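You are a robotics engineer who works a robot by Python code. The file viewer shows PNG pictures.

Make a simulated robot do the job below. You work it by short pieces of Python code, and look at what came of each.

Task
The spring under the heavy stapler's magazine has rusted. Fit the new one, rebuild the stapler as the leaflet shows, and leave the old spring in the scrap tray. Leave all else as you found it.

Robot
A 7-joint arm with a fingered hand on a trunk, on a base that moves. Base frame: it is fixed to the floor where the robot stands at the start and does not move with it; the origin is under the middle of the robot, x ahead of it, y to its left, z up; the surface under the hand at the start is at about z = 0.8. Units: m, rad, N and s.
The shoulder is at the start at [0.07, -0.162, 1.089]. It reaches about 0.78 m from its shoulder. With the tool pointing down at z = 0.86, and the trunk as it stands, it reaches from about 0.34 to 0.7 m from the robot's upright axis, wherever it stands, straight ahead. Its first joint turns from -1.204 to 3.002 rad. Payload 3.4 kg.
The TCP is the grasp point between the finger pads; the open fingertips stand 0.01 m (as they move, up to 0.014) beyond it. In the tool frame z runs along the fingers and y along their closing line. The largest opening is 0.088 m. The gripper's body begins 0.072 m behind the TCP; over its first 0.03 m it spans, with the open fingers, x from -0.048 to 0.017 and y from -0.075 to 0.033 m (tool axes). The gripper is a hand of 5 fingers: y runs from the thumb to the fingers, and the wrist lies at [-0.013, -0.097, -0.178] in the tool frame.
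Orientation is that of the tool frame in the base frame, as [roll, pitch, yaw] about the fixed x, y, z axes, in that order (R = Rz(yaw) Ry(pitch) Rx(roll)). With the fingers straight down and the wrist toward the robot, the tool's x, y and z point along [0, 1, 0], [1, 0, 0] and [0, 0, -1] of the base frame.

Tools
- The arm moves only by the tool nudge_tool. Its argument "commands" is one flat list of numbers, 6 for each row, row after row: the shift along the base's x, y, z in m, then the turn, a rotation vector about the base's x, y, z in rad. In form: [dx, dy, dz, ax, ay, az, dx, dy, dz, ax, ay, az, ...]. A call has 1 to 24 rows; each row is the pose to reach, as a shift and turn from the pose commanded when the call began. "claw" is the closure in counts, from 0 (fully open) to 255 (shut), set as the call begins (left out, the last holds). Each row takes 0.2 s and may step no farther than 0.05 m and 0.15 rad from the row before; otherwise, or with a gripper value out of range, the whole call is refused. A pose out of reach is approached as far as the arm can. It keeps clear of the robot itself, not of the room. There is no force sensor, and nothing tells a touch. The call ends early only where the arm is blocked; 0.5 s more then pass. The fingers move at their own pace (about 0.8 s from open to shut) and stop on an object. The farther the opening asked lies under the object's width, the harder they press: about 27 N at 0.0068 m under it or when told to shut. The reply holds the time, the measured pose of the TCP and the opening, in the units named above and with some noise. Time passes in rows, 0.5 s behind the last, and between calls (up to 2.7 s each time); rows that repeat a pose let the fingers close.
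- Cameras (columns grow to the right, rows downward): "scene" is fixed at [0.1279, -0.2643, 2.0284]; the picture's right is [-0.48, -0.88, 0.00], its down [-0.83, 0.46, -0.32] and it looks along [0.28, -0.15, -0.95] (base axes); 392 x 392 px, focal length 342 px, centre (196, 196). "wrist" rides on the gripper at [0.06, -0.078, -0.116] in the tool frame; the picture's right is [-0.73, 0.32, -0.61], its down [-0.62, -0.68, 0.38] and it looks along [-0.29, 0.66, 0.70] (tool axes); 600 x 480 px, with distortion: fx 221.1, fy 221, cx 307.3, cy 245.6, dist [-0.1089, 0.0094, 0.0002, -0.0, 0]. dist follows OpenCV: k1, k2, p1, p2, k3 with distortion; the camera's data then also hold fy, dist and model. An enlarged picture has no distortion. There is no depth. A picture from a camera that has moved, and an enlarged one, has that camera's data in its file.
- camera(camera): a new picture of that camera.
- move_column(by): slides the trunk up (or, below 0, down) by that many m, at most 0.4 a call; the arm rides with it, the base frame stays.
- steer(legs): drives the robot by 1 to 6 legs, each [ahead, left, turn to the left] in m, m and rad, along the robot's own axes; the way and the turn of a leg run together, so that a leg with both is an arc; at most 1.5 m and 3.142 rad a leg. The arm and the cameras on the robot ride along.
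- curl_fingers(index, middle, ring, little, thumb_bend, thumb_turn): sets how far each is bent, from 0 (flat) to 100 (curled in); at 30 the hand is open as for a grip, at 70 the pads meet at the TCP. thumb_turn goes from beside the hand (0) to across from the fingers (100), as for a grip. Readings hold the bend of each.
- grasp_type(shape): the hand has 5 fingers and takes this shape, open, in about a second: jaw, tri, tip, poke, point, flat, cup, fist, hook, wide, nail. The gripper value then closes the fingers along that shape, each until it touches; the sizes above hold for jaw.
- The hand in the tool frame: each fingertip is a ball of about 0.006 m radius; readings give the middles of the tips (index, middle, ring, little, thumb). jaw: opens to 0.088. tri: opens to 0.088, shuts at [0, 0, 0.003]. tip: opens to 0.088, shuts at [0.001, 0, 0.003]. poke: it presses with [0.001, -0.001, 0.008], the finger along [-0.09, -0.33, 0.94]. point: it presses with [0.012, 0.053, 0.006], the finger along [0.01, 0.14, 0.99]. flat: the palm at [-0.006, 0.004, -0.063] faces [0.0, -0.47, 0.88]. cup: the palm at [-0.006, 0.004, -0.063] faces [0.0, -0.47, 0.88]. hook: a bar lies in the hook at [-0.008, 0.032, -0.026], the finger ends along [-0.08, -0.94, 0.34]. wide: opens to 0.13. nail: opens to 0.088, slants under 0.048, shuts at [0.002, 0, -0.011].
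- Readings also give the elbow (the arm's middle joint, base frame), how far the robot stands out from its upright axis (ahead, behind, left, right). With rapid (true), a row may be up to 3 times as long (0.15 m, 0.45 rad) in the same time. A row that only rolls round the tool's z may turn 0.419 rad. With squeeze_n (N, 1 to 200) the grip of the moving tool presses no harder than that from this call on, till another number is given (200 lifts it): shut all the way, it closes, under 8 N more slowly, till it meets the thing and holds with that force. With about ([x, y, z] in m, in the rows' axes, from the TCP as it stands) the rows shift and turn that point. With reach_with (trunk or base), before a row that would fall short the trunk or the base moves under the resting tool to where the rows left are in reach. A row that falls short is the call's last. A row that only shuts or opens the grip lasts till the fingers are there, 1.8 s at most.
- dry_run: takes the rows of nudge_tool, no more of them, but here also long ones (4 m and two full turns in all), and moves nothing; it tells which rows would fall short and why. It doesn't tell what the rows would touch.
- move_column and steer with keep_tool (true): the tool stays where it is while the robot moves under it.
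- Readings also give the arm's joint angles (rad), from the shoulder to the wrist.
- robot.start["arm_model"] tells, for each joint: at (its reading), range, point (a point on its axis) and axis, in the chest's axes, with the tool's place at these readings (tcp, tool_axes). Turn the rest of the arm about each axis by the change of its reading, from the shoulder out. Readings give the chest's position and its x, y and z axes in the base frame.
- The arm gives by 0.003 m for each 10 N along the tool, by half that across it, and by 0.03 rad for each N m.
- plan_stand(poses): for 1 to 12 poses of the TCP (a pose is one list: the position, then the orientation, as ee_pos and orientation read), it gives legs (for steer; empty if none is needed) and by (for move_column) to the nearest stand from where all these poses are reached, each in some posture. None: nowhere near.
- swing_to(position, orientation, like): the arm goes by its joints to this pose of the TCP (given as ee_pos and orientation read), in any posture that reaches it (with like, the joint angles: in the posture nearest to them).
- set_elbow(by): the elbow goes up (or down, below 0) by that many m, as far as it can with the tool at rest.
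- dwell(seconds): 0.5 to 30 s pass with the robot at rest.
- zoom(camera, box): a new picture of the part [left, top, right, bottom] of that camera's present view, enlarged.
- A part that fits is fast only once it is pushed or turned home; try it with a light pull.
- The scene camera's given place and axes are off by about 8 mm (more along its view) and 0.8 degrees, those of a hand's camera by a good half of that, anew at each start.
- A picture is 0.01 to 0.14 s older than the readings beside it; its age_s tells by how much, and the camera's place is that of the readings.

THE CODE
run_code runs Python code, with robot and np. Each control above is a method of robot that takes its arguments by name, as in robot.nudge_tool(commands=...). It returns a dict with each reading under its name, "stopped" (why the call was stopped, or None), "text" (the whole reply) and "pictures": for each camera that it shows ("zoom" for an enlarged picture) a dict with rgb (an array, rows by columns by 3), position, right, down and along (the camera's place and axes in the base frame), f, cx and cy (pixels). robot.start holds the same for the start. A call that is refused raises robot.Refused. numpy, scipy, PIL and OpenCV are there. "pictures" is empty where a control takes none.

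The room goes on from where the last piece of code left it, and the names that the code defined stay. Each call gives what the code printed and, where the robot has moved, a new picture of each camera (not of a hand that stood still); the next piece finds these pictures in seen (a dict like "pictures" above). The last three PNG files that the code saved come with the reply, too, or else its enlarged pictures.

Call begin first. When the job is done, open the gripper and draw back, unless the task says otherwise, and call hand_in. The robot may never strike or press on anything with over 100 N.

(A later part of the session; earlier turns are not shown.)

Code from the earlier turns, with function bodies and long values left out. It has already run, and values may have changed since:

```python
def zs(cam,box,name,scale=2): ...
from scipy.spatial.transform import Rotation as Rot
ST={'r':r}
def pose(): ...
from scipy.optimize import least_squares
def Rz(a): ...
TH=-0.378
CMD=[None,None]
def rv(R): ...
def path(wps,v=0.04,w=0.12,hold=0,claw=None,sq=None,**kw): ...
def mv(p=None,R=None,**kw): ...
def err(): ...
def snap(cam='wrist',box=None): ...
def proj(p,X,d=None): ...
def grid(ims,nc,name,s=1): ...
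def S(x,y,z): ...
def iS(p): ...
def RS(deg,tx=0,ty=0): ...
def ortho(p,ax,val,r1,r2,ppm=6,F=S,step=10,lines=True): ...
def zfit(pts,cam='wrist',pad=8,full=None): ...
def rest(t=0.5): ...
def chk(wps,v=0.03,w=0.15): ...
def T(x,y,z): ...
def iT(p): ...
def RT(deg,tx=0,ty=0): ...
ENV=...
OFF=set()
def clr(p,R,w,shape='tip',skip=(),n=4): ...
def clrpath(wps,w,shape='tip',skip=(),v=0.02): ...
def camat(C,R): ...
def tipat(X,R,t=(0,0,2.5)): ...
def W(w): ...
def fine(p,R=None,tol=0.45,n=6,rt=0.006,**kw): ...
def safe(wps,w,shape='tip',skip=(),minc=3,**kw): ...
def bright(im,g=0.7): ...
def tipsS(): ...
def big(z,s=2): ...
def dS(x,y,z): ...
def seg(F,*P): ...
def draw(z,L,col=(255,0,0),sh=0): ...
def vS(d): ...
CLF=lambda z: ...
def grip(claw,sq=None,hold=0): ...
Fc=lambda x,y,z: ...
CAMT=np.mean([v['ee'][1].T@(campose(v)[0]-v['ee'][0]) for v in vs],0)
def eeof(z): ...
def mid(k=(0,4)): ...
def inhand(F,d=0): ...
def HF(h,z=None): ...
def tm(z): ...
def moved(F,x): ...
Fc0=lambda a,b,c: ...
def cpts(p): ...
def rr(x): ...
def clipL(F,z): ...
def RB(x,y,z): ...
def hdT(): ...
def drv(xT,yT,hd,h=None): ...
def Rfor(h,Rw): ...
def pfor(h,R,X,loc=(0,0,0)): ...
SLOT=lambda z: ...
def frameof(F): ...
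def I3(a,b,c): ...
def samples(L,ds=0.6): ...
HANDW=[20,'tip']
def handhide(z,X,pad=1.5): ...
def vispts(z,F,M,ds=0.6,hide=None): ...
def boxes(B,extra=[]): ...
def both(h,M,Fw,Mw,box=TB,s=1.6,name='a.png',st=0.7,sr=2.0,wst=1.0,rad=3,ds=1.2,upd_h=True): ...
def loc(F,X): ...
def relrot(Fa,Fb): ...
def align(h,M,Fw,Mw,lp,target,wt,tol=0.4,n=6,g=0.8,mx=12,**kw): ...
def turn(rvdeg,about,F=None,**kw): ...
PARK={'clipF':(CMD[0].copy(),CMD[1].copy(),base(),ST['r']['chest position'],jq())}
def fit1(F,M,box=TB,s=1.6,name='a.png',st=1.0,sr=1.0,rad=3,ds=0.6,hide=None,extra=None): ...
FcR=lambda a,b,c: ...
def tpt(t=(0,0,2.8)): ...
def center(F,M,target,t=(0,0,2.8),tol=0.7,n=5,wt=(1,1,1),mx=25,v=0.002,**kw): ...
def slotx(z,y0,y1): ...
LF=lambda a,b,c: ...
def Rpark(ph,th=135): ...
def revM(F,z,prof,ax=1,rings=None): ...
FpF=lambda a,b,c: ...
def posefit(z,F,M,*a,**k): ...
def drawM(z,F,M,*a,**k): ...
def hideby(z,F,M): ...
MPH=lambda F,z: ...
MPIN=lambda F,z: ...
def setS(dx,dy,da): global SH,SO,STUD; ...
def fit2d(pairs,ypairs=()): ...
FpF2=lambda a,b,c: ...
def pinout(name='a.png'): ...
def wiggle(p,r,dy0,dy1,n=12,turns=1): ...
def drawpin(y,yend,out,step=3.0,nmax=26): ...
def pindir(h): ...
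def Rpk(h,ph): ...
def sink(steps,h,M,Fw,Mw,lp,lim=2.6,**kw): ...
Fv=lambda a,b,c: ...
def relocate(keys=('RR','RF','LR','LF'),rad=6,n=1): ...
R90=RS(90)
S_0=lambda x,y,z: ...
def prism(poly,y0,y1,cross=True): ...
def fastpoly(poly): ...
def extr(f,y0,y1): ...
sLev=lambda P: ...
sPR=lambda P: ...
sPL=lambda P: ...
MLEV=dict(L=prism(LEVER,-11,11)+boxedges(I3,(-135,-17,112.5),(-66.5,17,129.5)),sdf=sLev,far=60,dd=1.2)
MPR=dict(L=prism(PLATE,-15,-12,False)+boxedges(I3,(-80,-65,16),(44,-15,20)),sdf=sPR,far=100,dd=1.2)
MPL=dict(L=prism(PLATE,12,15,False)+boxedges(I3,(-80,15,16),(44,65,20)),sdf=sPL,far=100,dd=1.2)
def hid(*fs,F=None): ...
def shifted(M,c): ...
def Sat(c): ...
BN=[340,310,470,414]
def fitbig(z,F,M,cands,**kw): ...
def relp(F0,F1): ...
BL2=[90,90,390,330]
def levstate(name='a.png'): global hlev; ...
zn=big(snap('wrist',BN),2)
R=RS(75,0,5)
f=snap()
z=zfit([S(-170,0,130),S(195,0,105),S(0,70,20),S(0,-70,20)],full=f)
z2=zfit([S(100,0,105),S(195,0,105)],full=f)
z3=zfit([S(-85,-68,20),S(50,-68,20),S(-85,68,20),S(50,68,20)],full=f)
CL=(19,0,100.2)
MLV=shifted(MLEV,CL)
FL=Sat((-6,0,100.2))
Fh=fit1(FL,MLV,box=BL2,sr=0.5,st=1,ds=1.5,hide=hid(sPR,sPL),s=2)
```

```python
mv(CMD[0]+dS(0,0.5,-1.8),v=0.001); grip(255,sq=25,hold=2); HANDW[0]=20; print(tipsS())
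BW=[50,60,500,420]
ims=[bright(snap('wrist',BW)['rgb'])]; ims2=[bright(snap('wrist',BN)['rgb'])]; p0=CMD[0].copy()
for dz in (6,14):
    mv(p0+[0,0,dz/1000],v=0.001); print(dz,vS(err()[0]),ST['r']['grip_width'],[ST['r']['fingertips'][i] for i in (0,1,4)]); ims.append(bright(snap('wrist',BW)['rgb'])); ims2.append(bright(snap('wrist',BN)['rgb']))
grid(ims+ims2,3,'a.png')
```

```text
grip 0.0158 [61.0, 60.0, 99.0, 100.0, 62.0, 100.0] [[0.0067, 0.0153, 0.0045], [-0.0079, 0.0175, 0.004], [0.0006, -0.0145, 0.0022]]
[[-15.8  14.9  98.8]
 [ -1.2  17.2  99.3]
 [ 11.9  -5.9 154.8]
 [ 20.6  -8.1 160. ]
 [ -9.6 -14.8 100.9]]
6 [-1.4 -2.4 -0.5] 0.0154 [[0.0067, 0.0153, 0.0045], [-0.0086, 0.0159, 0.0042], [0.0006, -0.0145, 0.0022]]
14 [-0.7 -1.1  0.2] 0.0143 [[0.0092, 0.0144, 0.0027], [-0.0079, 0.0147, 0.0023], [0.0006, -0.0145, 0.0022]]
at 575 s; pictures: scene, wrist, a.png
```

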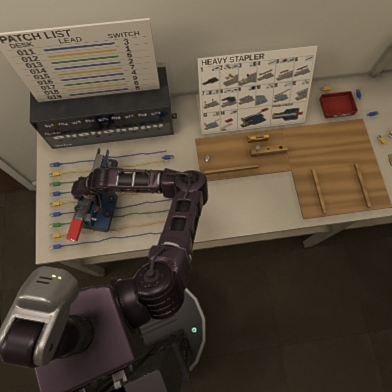

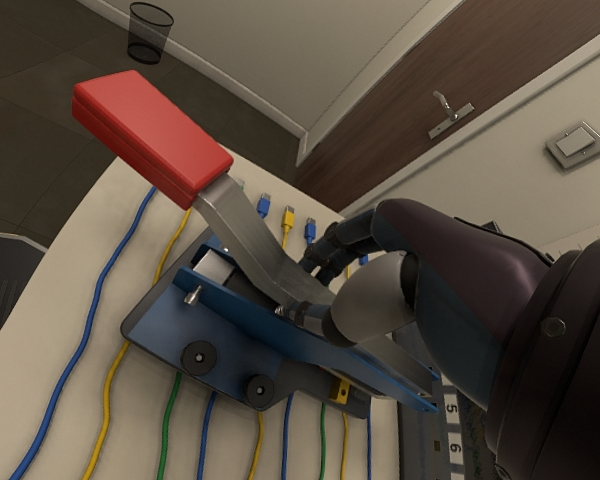

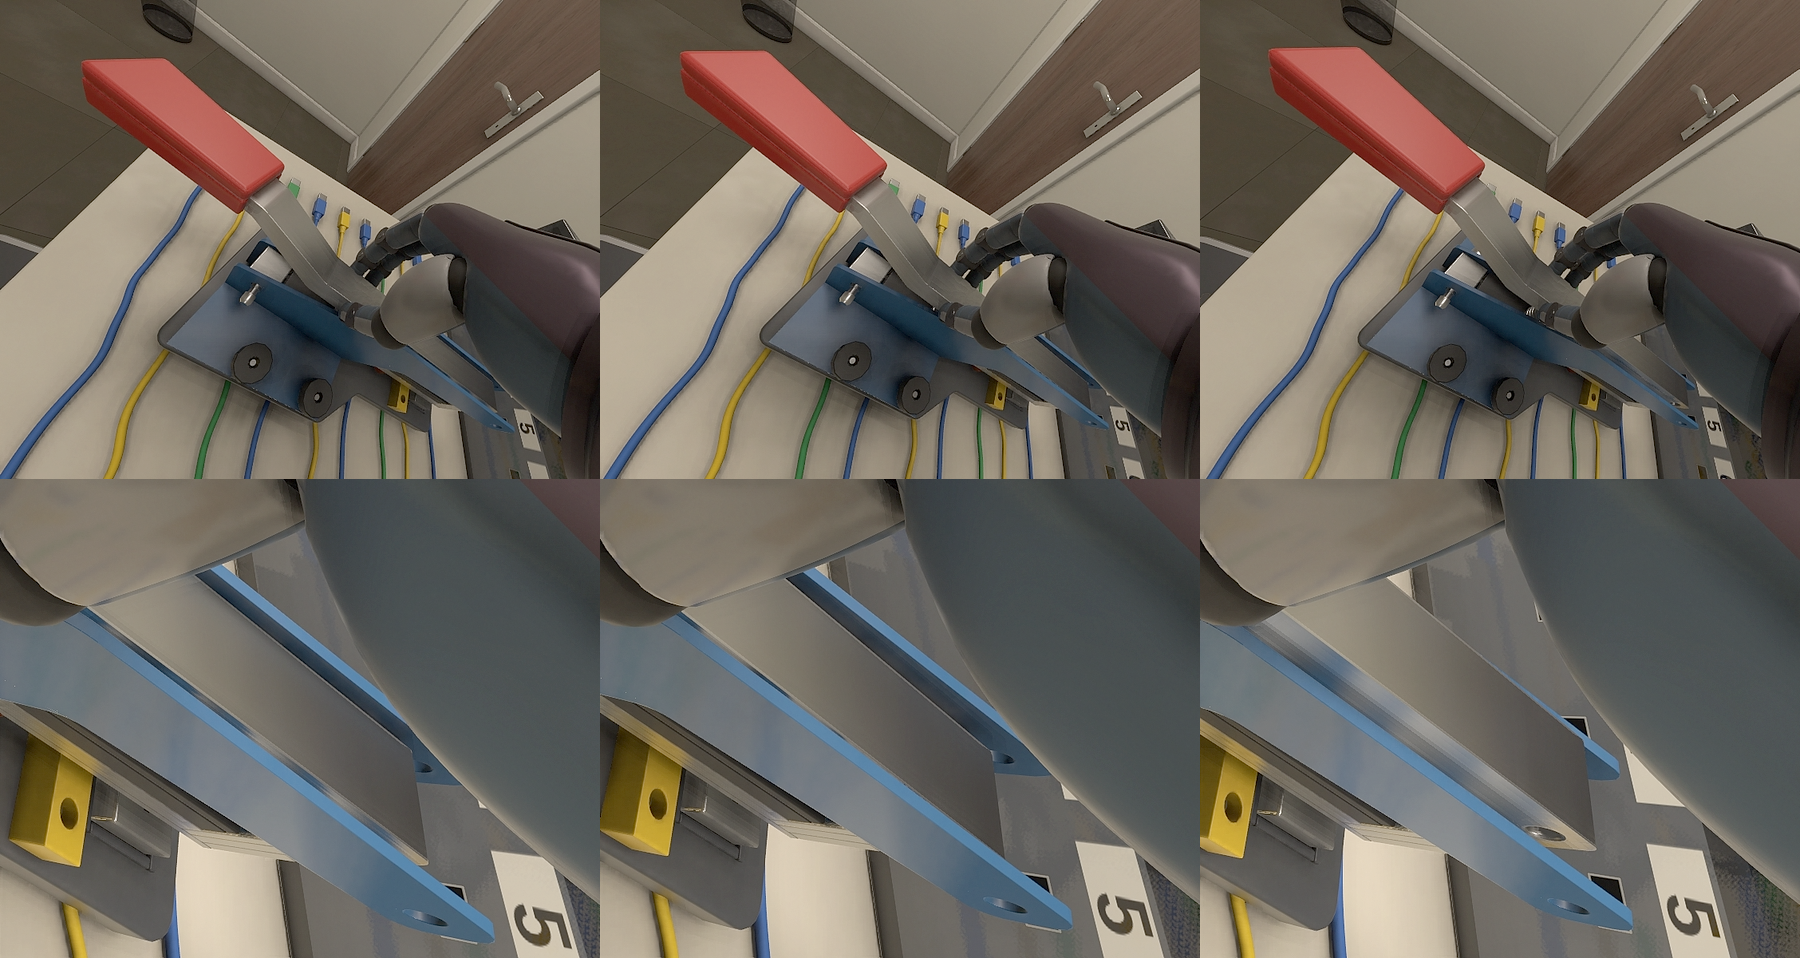

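```python
mv(p0+[0,0,0.03],v=0.002); mv(p0+[0,0,0.055],v=0.003); print(ST['r']['grip_width'],[ST['r']['fingertips'][i] for i in (0,1,4)])
z=snap('wrist',BW);ST['z']=z; F0=lambda a,b,c:tpt()+dS(a,b,c)
Fh=fitbig(z,F0,MLV,[[0,0,dz,rx,ry,0] for dz in (0,2) for rx in (0,-5) for ry in (0,2,4)],st=1.5,sr=2,rad=2,ds=1.5); print(relp(F0,Fh)); hlev=inhand(Fh); zb=big(z,2); drawM(zb,Fh,MLV); grid([zb['rgb']],1,'a.png')
print(iS(Fh(167,0,-14)),iS(Fh(-150,0,12)))
```

```text
0.0146 [[0.0058, 0.0151, 0.0033], [-0.0059, 0.0137, 0.0029], [0.0027, -0.0154, 0.0018]]
(array([1.8, 0.9, 1.2]), array([-5. ,  4.3,  0.1]))
[160.2844   0.2208 130.7412] [-153.9207    2.9295  180.0648]
at 579 s; pictures: scene, wrist, a.png
```

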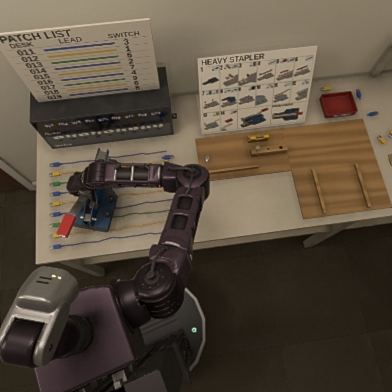

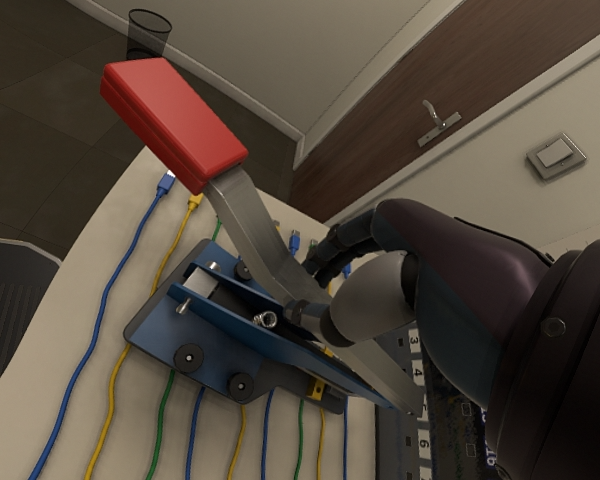

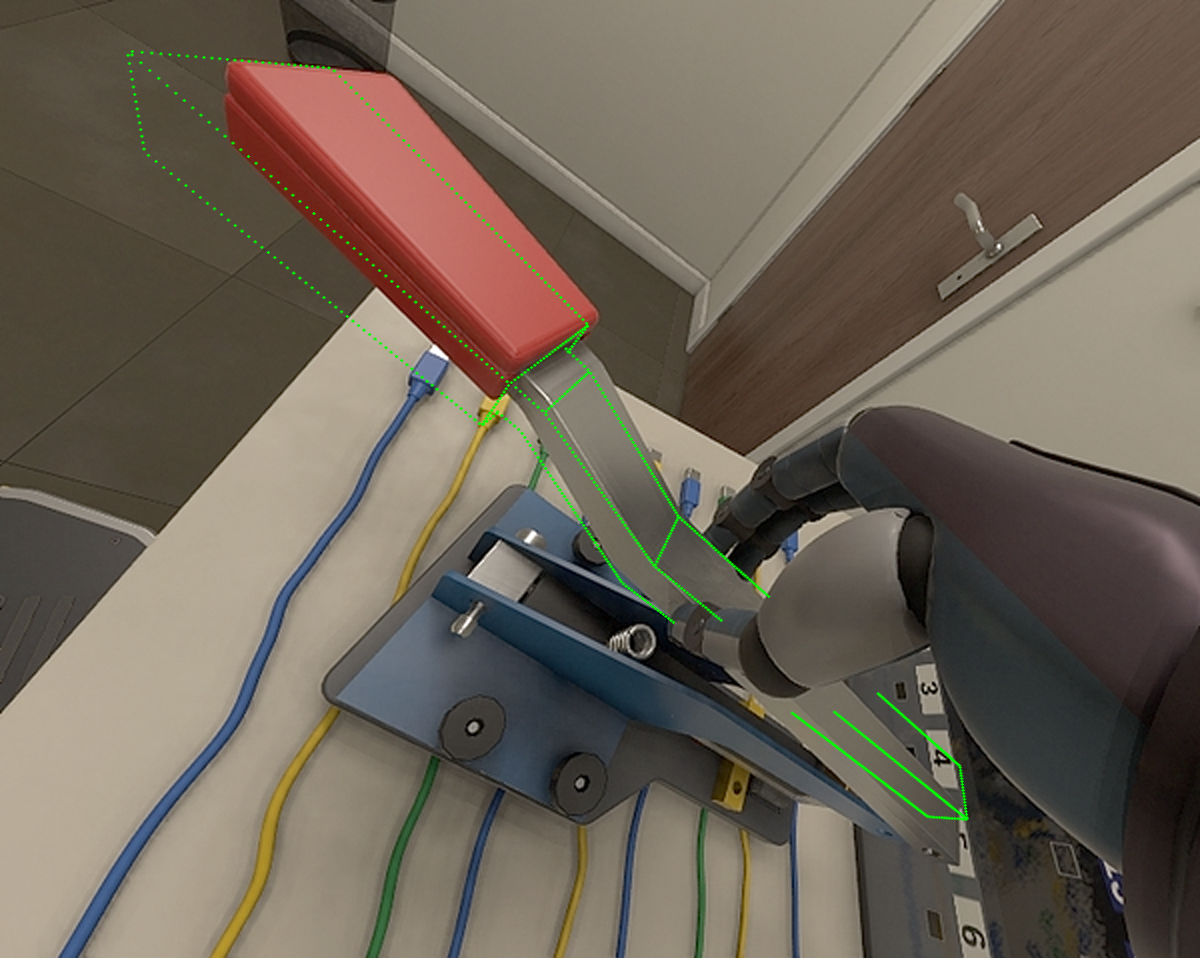

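```python
def pnp(z,F,pts,uv,st=3,sr=10,c=(0,0,0),px=3):
    pts=np.array(pts,float)-c
    s=least_squares(lambda x:np.r_[(proj(z,np.array([moved(F,x)(*p) for p in pts]))-np.array(uv)).ravel()/px,x[:3]/st,x[3:]/sr],np.zeros(6)); print('pnp',s.x.round(1),s.fun[:-6].round(1)); return moved(F,s.x)
Fh=pnp(zb,F0,[(-135,-17,129.5),(-135,17,129.5),(-66.5,17,129.5),(-66.5,-17,129.5),(-66.5,-17,112.5),(176.5,-11,95)],[(228,60),(390,70),(602,316),(513,366),(499,401),(931,852)],c=CL,st=1.5)
z=snap('wrist',BW);ST['z']=z; Fh,xh=posefit(z,Fh,MLV,1,1.5,rad=1.5,ds=1.5); print(xh,relp(F0,Fh)); hlev=inhand(Fh); zb=big(z,2); drawM(zb,Fh,MLV); grid([zb['rgb']],1,'a.png')
print(iS(Fh(167,0,-14)),iS(Fh(-150,0,12)))
```

```text
pnp [ 0.5  1.7  0.5  1.5  3.6 -6.9] [-1.7  0.2  2.4  0.8  1.1 -0.4  0.3 -0.6 -1.9  0.2 -0.1 -0.3]
[-0.8573 -0.421  -0.5952 -0.5687 -0.0966  0.1335] (array([-0.5,  1.4, -0. ]), array([ 0.9,  3.6, -6.7]))
[157.1494 -16.9572 131.2585] [-155.4623   19.3814  177.2853]
at 579 s; pictures: a.png
```

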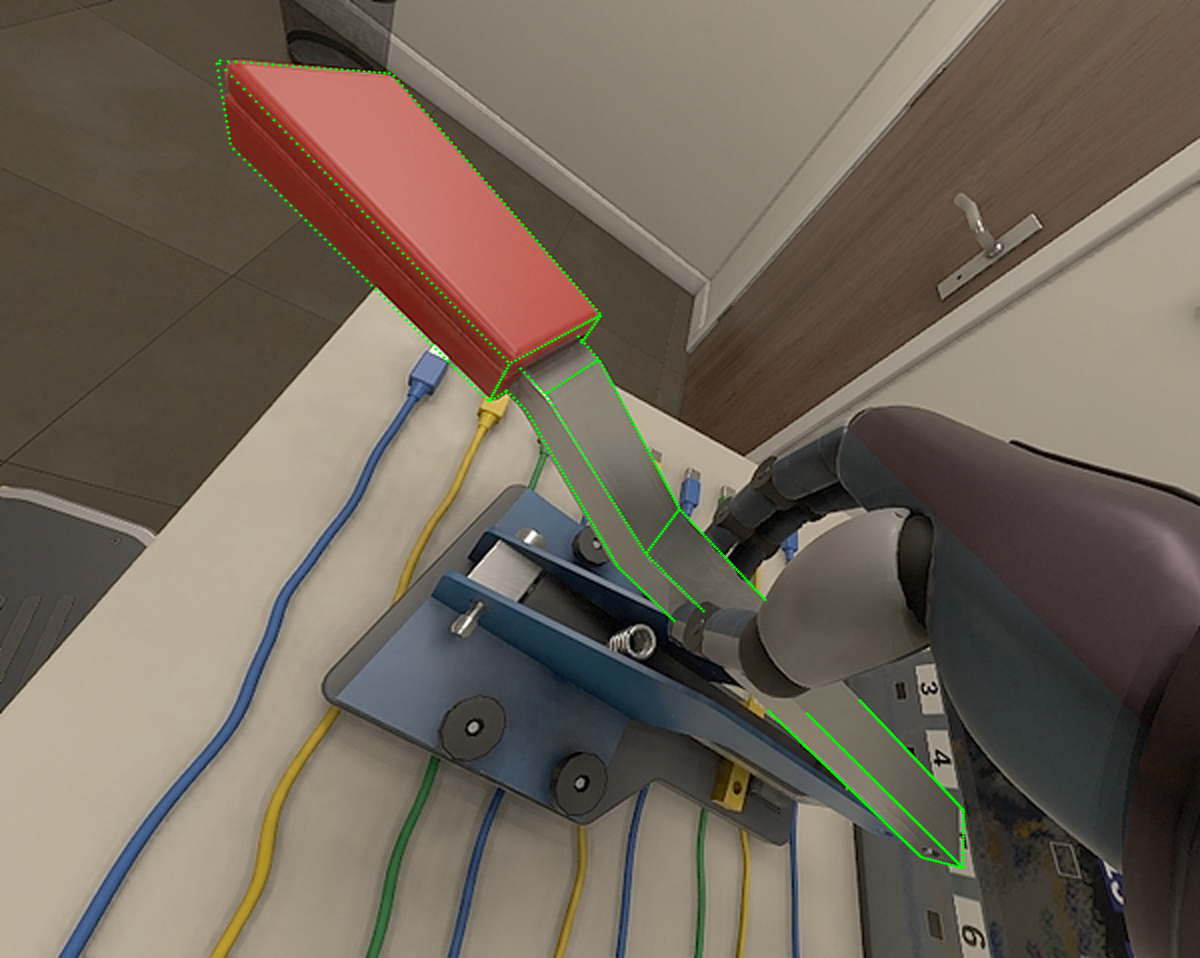

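```python
RL=Rfor(hlev,Rz(TH-np.pi/2)); pl=pfor(hlev,RL,T(635,-345,14.2)); OFF.add('lever')
Rmid=Rot.from_rotvec(rv(RL@CMD[1].T)*0.3).as_matrix()@CMD[1]
w=[(CMD[0]+dS(0,-90,0),None),(T(630,-150,110),Rmid),(pl+[0,0,0.06],RL)]; print(chk(w+[(pl,RL)]),clrpath(w+[(pl,RL)],20,'tri'))
def levchk(name='a.png'):
    global hlev
    z=snap('wrist',BW);ST['z']=z; F0=HF(hlev,z); Fh=fitbig(z,F0,MLV,[[0,0,0,0,ry,rz] for ry,rz in((0,0),(2,0),(0,3),(0,-3),(-2,0))],st=1,sr=1.5,rad=2,ds=1.5); print('  moved in hand',relp(F0,Fh),ST['r']['grip_width'],[ST['r']['fingertips'][i] for i in (0,1,4)]); hlev=inhand(Fh)
    zb=big(z,2); drawM(zb,Fh,MLV); grid([zb['rgb']],1,name); return Fh
path(w[:2],v=0.008,w=0.02); levchk('b.png'); path(w[2:],v=0.008,w=0.03); Fh=levchk(); print(iT(Fh(167,0,-14.2)),iT(Fh(-27,0,-14.2)))
```

```text
(0.465, 0.952, array([ 0.22,  1.37, -1.1 ,  1.56,  0.17, -0.31,  1.41])) (8.4, 'index', 'table')
  moved in hand (array([ 1.2, -0.3,  0. ]), array([-1.8, -1.8,  0.2])) 0.0141 [[0.0094, 0.015, 0.0024], [-0.0074, 0.0135, 0.0029], [0.0024, -0.0152, 0.0017]]
  moved in hand (array([ 0.7, -0.5,  0.4]), array([-1.3, -0. ,  0.1])) 0.0141 [[0.0094, 0.015, 0.0024], [-0.0064, 0.0141, 0.0043], [0.0024, -0.0152, 0.0017]]
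[ 632.8083 -514.4844   67.1116] [ 631.7521 -320.6075   60.2817]
at 594 s; pictures: scene, wrist, b.png, a.png
```

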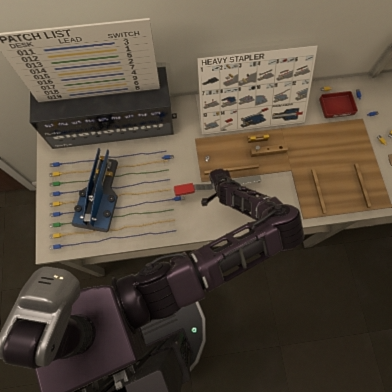

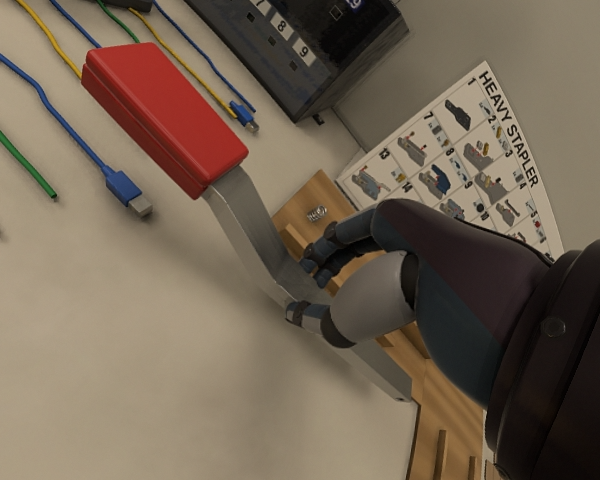

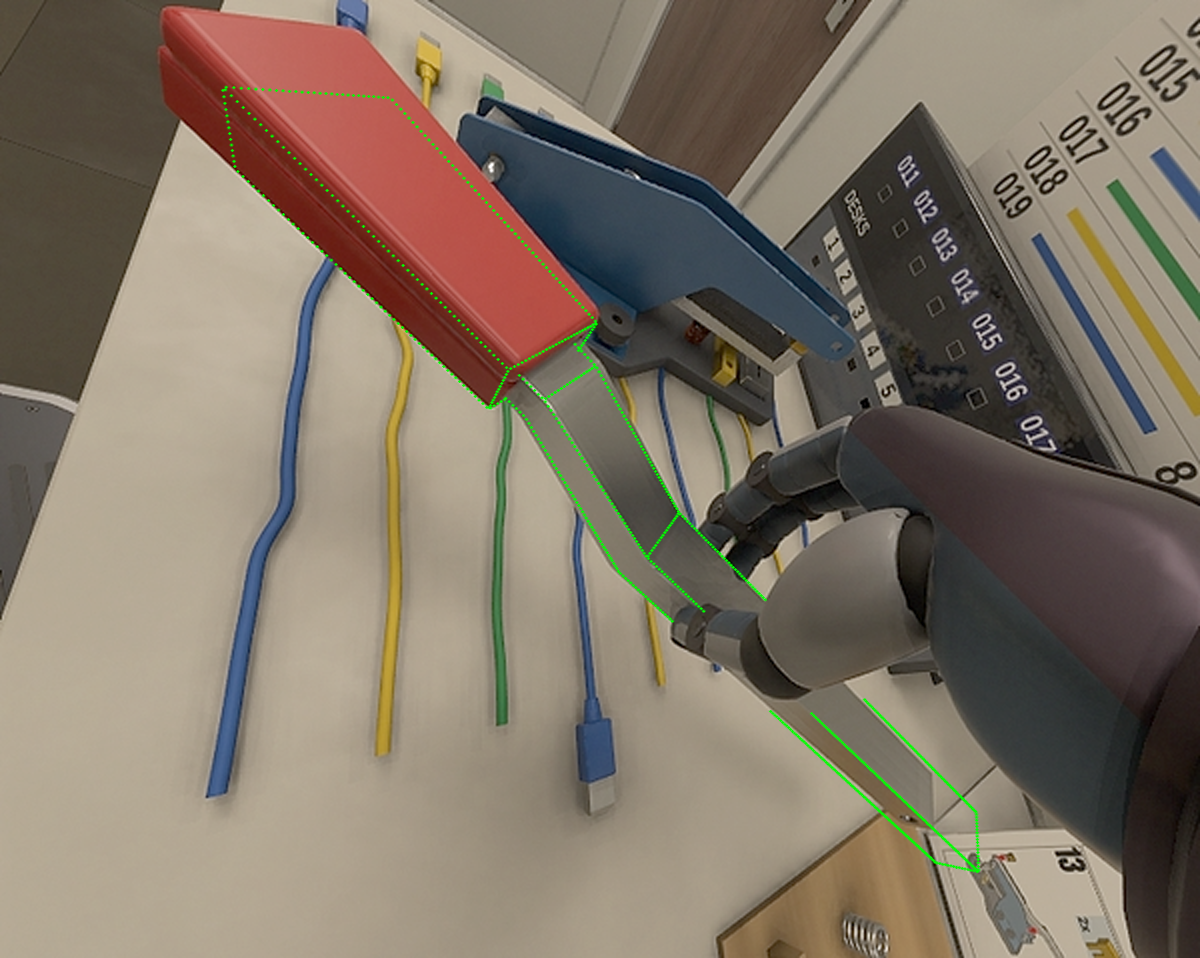

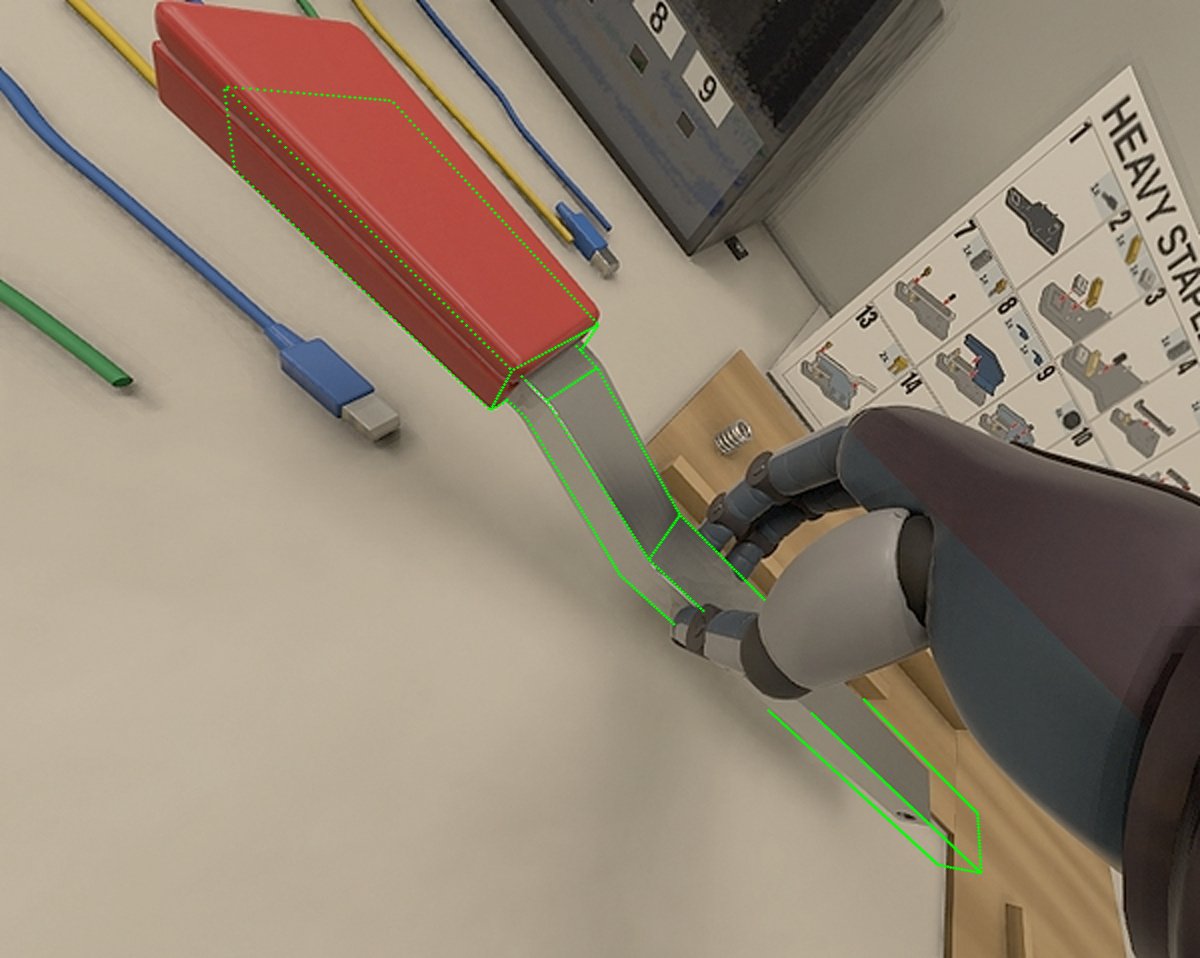

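```python
zb=big(ST['z'],2); F0=HF(hlev); Fh=pnp(zb,F0,[(-135,-17,129.5),(-135,17,129.5),(-66.5,17,129.5),(-66.5,-17,129.5),(-66.5,-17,112.5),(176.5,-11,95)],[(152,0),(360,22),(602,313),(515,372),(494,409),(907,817)],c=CL,st=1.5)
hlev=inhand(Fh); print(iT(Fh(167,0,-14.2)),iT(Fh(-27,0,-14.2)),relp(lambda a,b,c:T(635+b,-345-a,c),Fh))
RL=Rfor(hlev,Rz(TH-np.pi/2)); pl=pfor(hlev,RL,T(635,-345,14.2)); print(clr(pl,RL,20,'tri'),chk([(pl,RL)]))
mv(pl+[0,0,0.015],RL,v=0.005,w=0.015); Fh=levchk(); print(iT(Fh(167,0,-14.2)),iT(Fh(-27,0,-14.2)))
```

```text
pnp [-1.1  0.9 -0.1  2.1  6.   3.9] [-0.5  0.2  0.4  0.3  1.1 -0.2  0.9  0.1 -1.6 -0.2  0.1  0.1]
[ 644.8354 -511.1219   49.0476] [ 631.4004 -318.0924   63.0161] (array([ 1. , -1.4, 75.2]), array([-1.1,  4.1,  4. ]))
[(7.8, 'index', 'table'), (9.6, 'middle', 'table'), (10.3, 'thumb', 'table'), (40.6, 'middle', 'blocks')] (0.793, 0.951, array([ 0.34,  1.37, -1.25,  1.63,  0.05, -0.49,  1.55]))
  moved in hand (array([ 0.2,  0.5, -1.2]), array([-0.2, -1.3,  0.2])) 0.0142 [[0.0079, 0.0141, 0.002], [-0.0087, 0.0145, 0.0028], [-0.0003, -0.0154, 0.0026]]
[ 633.3089 -512.377    17.4493] [ 632.5479 -318.4258   13.1648]
at 596 s; pictures: scene, wrist, a.png
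```

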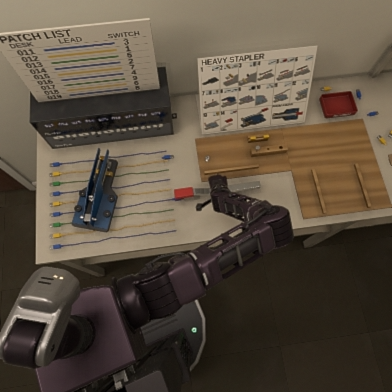

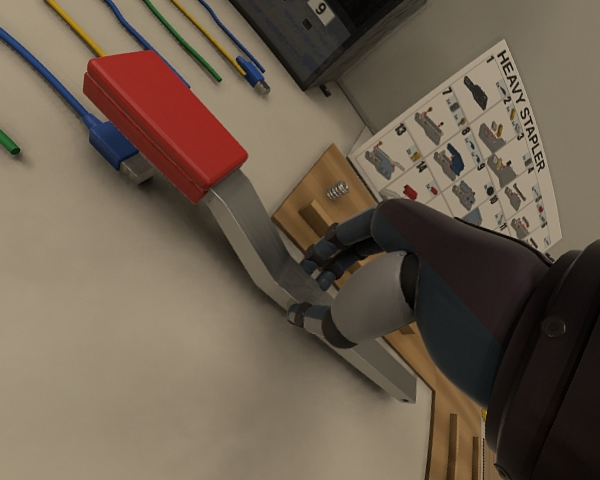

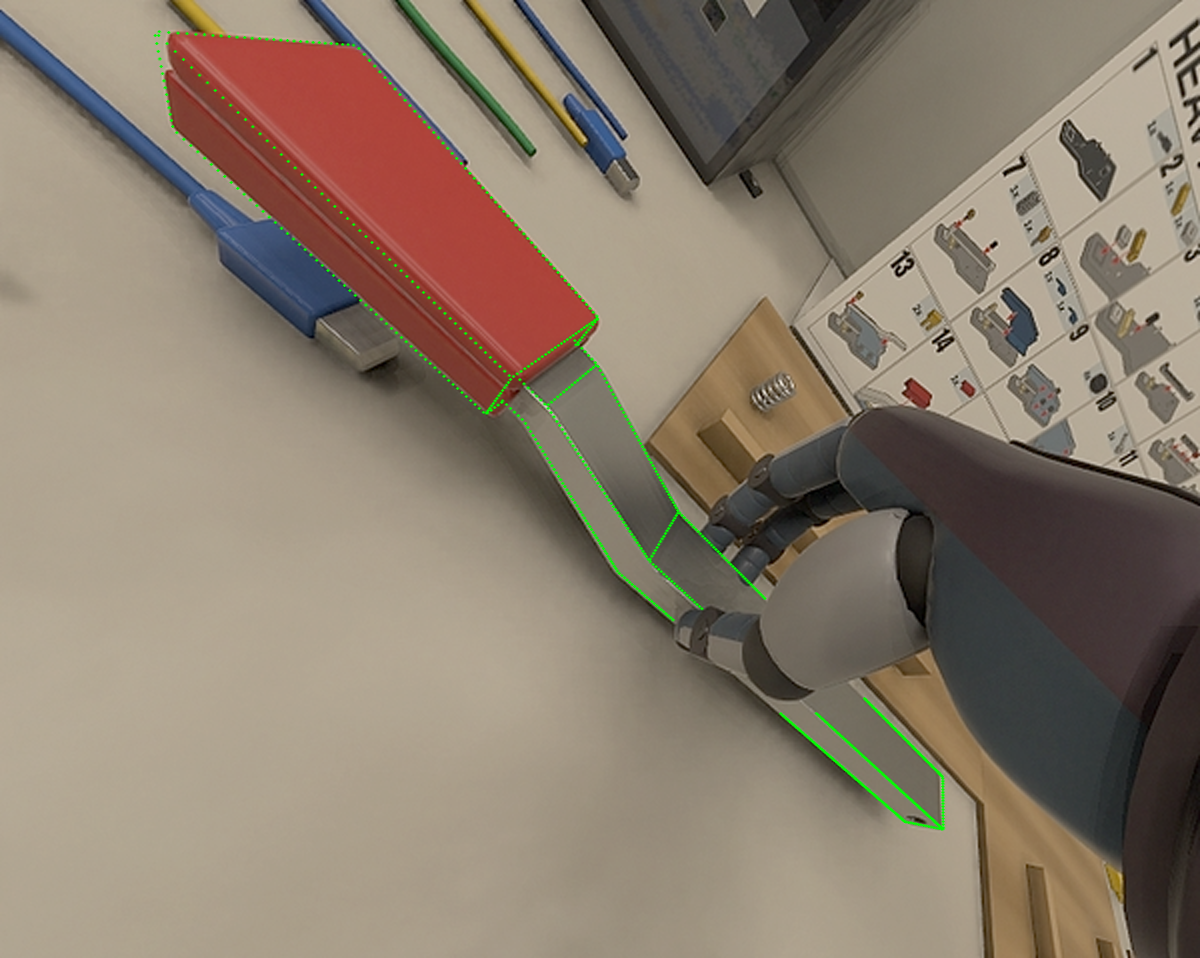

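```python
def down(maxmm,step=2.0,lim=2.0,v=0.001):
    "lower until the hand lags; gives the way gone"
    z0=[]; gone=0
    def ez():
        return (pose()[0][2]+eeof(snap())[0][2])/2-CMD[0][2]
    e0=ez()
    while gone<maxmm-1e-6:
        s=min(step,maxmm-gone); mv(CMD[0]-[0,0,s/1000],v=v); gone+=s; e=ez(); print('   down',gone,'lag',round(e*1000,1),'(start',round(e0*1000,1),') z',round(iT(CMD[0])[2]+e*1000,1))
        if (e-e0)*1000>lim: break
    return gone
mv(CMD[0]-[0,0,0.005],v=0.002); down(12,2,1.8); Fh=levchk(); print(iT(Fh(167,0,-14.2)),iT(Fh(-27,0,-14.2)))
```

```text
down 2 lag 1.2 (start 0.5 ) z 26.0
   down 4 lag 0.9 (start 0.5 ) z 23.6
   down 6 lag 1.7 (start 0.5 ) z 22.5
   down 8 lag 2.8 (start 0.5 ) z 21.6
  moved in hand (array([ 2.3,  0.2, -0.5]), array([-0.8,  2.6,  0.2])) 0.0151 [[0.0047, 0.0139, 0.0032], [-0.0103, 0.0143, 0.0024], [-0.001, -0.0143, 0.0012]]
[ 634.8879 -512.1203   -0.6204] [ 632.9677 -318.1908    4.2435]
at 600 s; pictures: scene, wrist, a.png
```

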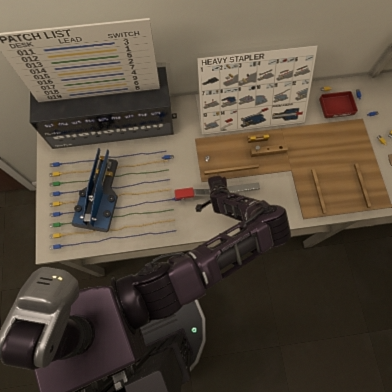

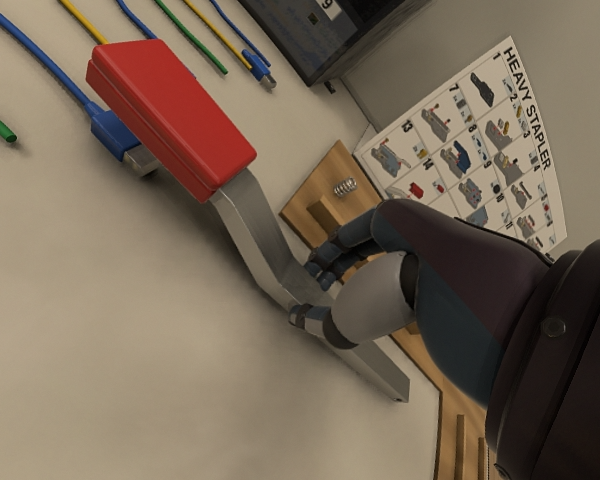

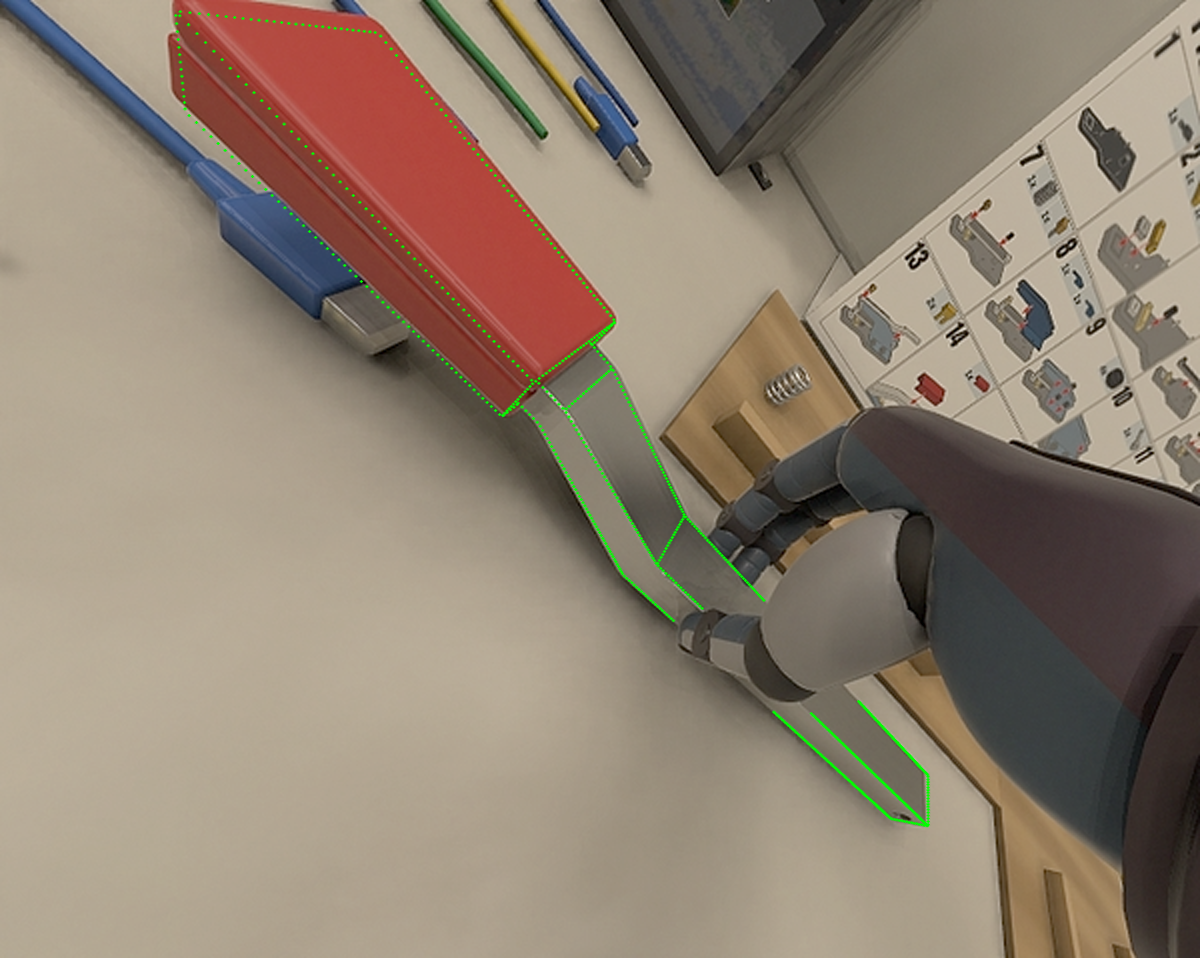

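```python
grip(W(38),hold=2); HANDW[0]=38; mv(CMD[0]+[0,0,0.04],v=0.005)
R=RT(-15,0,-35); w=[(T(560,-400,90),RT(-5,0,-10)),(T(560,-400,45),R)]; print(chk(w),clrpath(w,38,'tri'),iT(w[1][0]+R@CAMT))
safe(w,38,'tri',minc=15); rest()
FLv=lambda a,b,c:T(633+b,-345-(a-19),c-86)
f=snap(); z=zfit([FLv(-140,0,135),FLv(190,0,86),FLv(0,0,80)],full=f); z2=zfit([FLv(-30,0,110),FLv(50,0,80)],full=f)
grid([ortho(z,'y',-11,(-145,195),(70,150),4.5,F=FLv)],1,'a.png'); grid([ortho(z2,'y',0,(-40,60),(70,120),12,F=FLv,step=5)],1,'b.png')
```

```text
grip 0.039 [53.0, 53.0, 96.0, 97.0, 51.0, 100.0] [[0.0074, 0.0255, 0.0025], [-0.0066, 0.025, 0.003], [-0.0002, -0.0256, 0.0015]]
(-0.004, 0.918, array([-0.06,  1.37, -1.38,  1.61, -1.07, -1.23,  3.  ])) (24.9, 'thumb', 'table') [ 450.9297 -322.1994  106.0159]
Traceback (most recent call last):
  File "code106", line 4, in <module>
    safe(w,38,'tri',minc=15); rest()
    ~~~~^^^^^^^^^^^^^^^^^^^^
  File "code38", line 17, in safe
    if c[0]<0.02 or c[1]<0.9 or k[0]<minc: raise Exception('unsafe %s %s'%(c,k))
                                           ^^^^^^^^^^^^^^^^^^^^^^^^^^^^^^^^^^^^^
Exception: unsafe (-0.004, 0.918, array([-0.06,  1.37, -1.38,  1.61, -1.07, -1.23,  3.  ])) (24.9, 'thumb', 'table')
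at 603 s; pictures: scene, wrist
```

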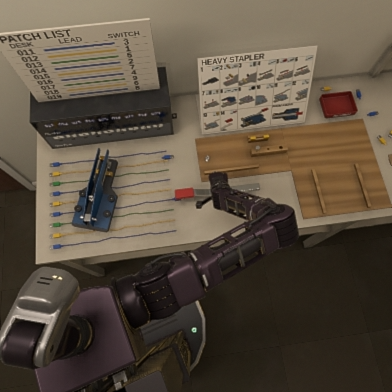

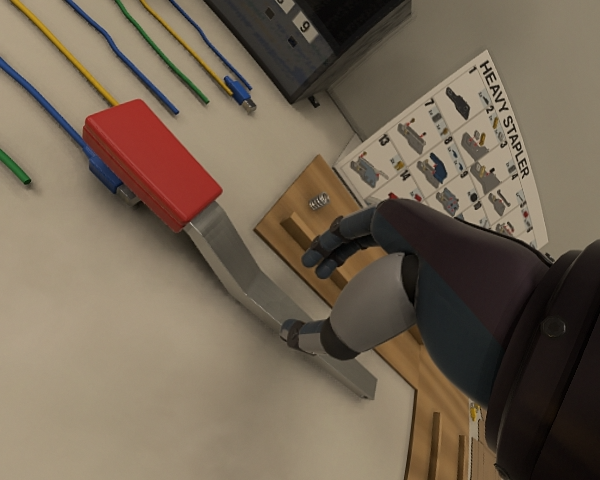

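```python
R=Rpark(55,140); w=[(T(580,-360,110),RT(20,0,0)),(T(560,-340,90),R),(T(560,-340,32),R)]; print(chk(w),clrpath(w,38,'tri'),iT(w[2][0]+R@CAMT))
safe(w,38,'tri',minc=12); rest()
FLv=lambda a,b,c:T(633+b,-345-(a-19),c-86)
f=snap(); z=zfit([FLv(-140,0,135),FLv(190,0,86),FLv(0,0,80)],full=f); z2=zfit([FLv(-30,0,110),FLv(50,0,80)],full=f)
grid([ortho(z,'y',-11,(-145,195),(70,150),4.5,F=FLv)],1,'a.png'); grid([ortho(z2,'y',0,(-40,60),(70,120),12,F=FLv,step=5)],1,'b.png')
```

```text
(0.485, 0.928, array([ 0.15,  1.4 , -1.52,  1.78, -1.15, -0.93,  1.54])) (19.9, 'index', 'table') [ 415.5564 -327.5271   57.5476]
at 608 s; pictures: scene, wrist, a.png, b.png
```

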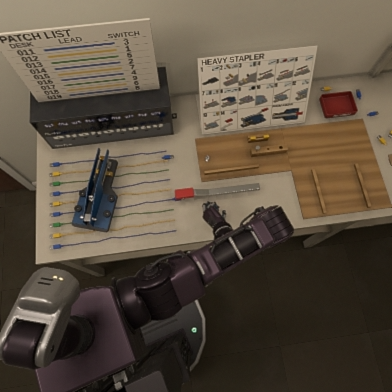

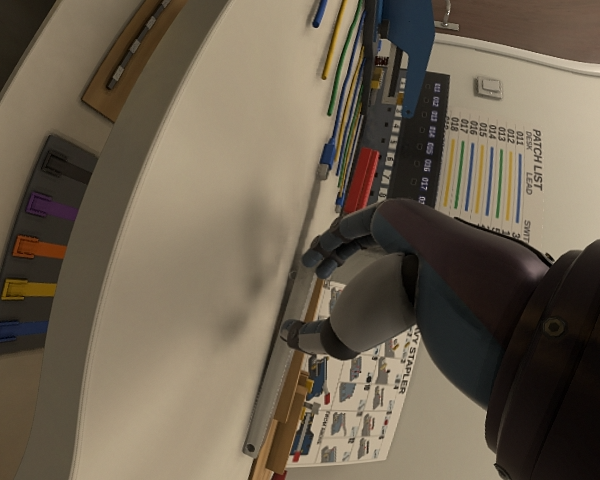

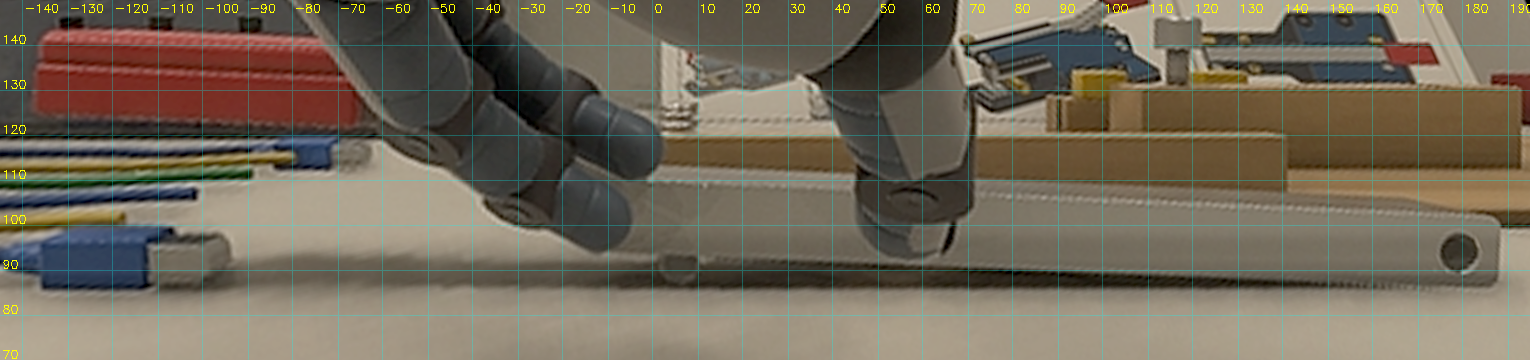

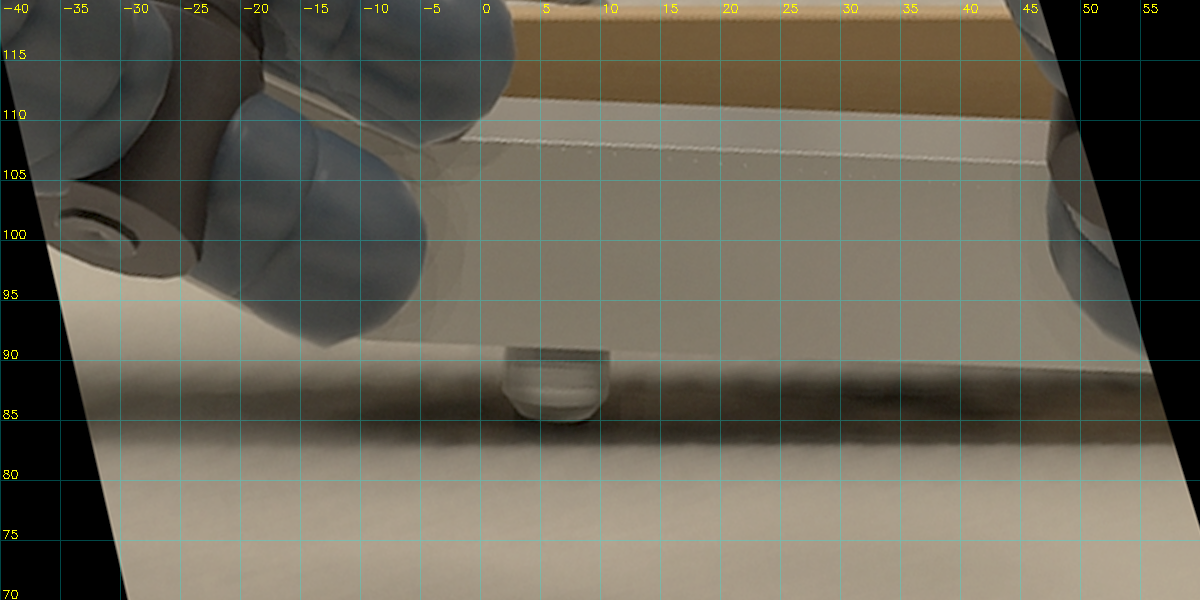

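```python
import inspect
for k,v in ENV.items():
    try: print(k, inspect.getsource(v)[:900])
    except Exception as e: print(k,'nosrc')
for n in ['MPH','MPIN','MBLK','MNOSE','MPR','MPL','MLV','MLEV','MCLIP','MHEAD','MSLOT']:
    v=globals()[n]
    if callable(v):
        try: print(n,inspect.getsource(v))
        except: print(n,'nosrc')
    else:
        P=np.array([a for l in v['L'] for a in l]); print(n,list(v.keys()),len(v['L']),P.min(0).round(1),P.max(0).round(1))
print(PARK.keys())
```

```text
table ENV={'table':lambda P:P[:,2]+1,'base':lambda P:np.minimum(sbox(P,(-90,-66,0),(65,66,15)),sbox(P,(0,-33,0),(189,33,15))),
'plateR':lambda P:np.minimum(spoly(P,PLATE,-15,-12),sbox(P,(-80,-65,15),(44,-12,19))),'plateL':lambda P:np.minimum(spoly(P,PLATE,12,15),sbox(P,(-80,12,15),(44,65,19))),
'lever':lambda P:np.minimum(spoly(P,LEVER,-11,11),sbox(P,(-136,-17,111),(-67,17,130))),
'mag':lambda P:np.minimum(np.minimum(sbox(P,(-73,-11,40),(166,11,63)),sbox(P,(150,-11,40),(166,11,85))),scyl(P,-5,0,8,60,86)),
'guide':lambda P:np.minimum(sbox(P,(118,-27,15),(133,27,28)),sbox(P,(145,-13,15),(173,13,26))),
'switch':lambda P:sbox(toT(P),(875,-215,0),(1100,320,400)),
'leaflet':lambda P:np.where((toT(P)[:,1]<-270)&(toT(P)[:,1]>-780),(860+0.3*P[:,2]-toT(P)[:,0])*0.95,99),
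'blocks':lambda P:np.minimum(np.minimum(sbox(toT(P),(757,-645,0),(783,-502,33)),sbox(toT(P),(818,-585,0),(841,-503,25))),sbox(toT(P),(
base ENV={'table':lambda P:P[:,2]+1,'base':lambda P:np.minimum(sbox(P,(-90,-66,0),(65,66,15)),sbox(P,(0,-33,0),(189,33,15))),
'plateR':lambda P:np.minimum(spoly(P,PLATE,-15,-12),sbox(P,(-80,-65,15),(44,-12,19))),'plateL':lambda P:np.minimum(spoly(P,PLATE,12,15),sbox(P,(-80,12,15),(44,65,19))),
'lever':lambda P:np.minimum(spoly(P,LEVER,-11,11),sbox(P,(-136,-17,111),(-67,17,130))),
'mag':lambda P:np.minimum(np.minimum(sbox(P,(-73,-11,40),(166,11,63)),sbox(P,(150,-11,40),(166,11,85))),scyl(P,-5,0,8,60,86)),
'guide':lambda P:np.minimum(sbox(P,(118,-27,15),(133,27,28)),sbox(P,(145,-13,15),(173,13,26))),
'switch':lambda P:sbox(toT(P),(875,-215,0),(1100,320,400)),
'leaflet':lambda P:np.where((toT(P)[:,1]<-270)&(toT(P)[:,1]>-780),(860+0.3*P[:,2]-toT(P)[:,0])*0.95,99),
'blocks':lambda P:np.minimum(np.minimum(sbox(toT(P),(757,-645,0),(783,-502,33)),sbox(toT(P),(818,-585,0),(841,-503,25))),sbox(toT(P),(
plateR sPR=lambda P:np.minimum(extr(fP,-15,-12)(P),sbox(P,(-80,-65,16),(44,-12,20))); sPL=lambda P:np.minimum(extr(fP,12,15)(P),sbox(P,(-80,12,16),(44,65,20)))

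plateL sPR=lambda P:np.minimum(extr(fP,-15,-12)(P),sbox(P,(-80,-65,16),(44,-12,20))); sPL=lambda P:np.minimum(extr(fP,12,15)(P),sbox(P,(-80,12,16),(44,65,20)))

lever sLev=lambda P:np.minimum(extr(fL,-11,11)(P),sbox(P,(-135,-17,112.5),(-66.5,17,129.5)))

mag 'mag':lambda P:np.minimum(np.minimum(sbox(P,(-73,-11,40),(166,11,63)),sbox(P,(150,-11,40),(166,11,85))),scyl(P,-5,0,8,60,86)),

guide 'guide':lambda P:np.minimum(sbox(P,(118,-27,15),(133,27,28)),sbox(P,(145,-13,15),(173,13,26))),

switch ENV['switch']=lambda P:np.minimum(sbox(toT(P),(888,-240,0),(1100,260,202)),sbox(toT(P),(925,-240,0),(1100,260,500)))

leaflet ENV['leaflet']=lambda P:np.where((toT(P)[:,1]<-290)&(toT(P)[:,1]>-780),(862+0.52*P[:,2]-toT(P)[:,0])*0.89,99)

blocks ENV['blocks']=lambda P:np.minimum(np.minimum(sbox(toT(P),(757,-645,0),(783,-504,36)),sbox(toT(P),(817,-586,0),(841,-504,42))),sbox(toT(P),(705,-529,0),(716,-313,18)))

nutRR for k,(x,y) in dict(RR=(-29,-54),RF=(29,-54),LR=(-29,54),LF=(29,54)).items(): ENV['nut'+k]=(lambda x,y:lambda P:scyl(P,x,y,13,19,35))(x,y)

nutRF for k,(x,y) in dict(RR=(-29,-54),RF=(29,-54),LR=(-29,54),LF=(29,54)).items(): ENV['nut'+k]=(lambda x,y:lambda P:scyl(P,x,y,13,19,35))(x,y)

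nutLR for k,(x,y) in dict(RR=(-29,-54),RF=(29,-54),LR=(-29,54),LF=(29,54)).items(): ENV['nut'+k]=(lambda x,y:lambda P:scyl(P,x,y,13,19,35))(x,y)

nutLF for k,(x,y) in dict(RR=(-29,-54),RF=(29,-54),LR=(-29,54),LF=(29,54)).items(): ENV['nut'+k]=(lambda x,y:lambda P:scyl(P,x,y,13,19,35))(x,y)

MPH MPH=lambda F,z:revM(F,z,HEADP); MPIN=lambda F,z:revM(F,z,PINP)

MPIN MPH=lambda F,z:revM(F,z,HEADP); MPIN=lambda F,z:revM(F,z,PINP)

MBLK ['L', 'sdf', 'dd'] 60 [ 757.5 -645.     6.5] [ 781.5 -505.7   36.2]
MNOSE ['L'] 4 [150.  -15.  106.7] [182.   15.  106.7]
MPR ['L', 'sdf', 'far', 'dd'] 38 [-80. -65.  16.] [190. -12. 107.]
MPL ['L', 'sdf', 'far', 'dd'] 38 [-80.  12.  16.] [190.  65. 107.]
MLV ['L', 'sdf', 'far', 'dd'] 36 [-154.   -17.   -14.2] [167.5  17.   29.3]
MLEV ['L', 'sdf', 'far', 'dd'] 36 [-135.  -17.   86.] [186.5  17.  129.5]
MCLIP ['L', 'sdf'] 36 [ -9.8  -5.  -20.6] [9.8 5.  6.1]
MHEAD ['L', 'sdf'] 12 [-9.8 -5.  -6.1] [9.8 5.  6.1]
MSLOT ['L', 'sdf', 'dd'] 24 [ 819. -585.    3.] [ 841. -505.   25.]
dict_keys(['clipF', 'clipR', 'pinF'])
at 608 s; pictures: none, as the robot has not moved
```

```python
import linecache
print(mv.__code__.co_filename, pinout.__code__.co_filename, drawpin.__code__.co_filename, Rpk.__code__.co_filename, levchk.__code__.co_filename)
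ks=[k for k in linecache.cache if k.startswith('<')]
print(len(ks),ks[-5:])
```

```text
code13 code75 code76 code78 code103
0 []
at 608 s; pictures: none, as the robot has not moved
```

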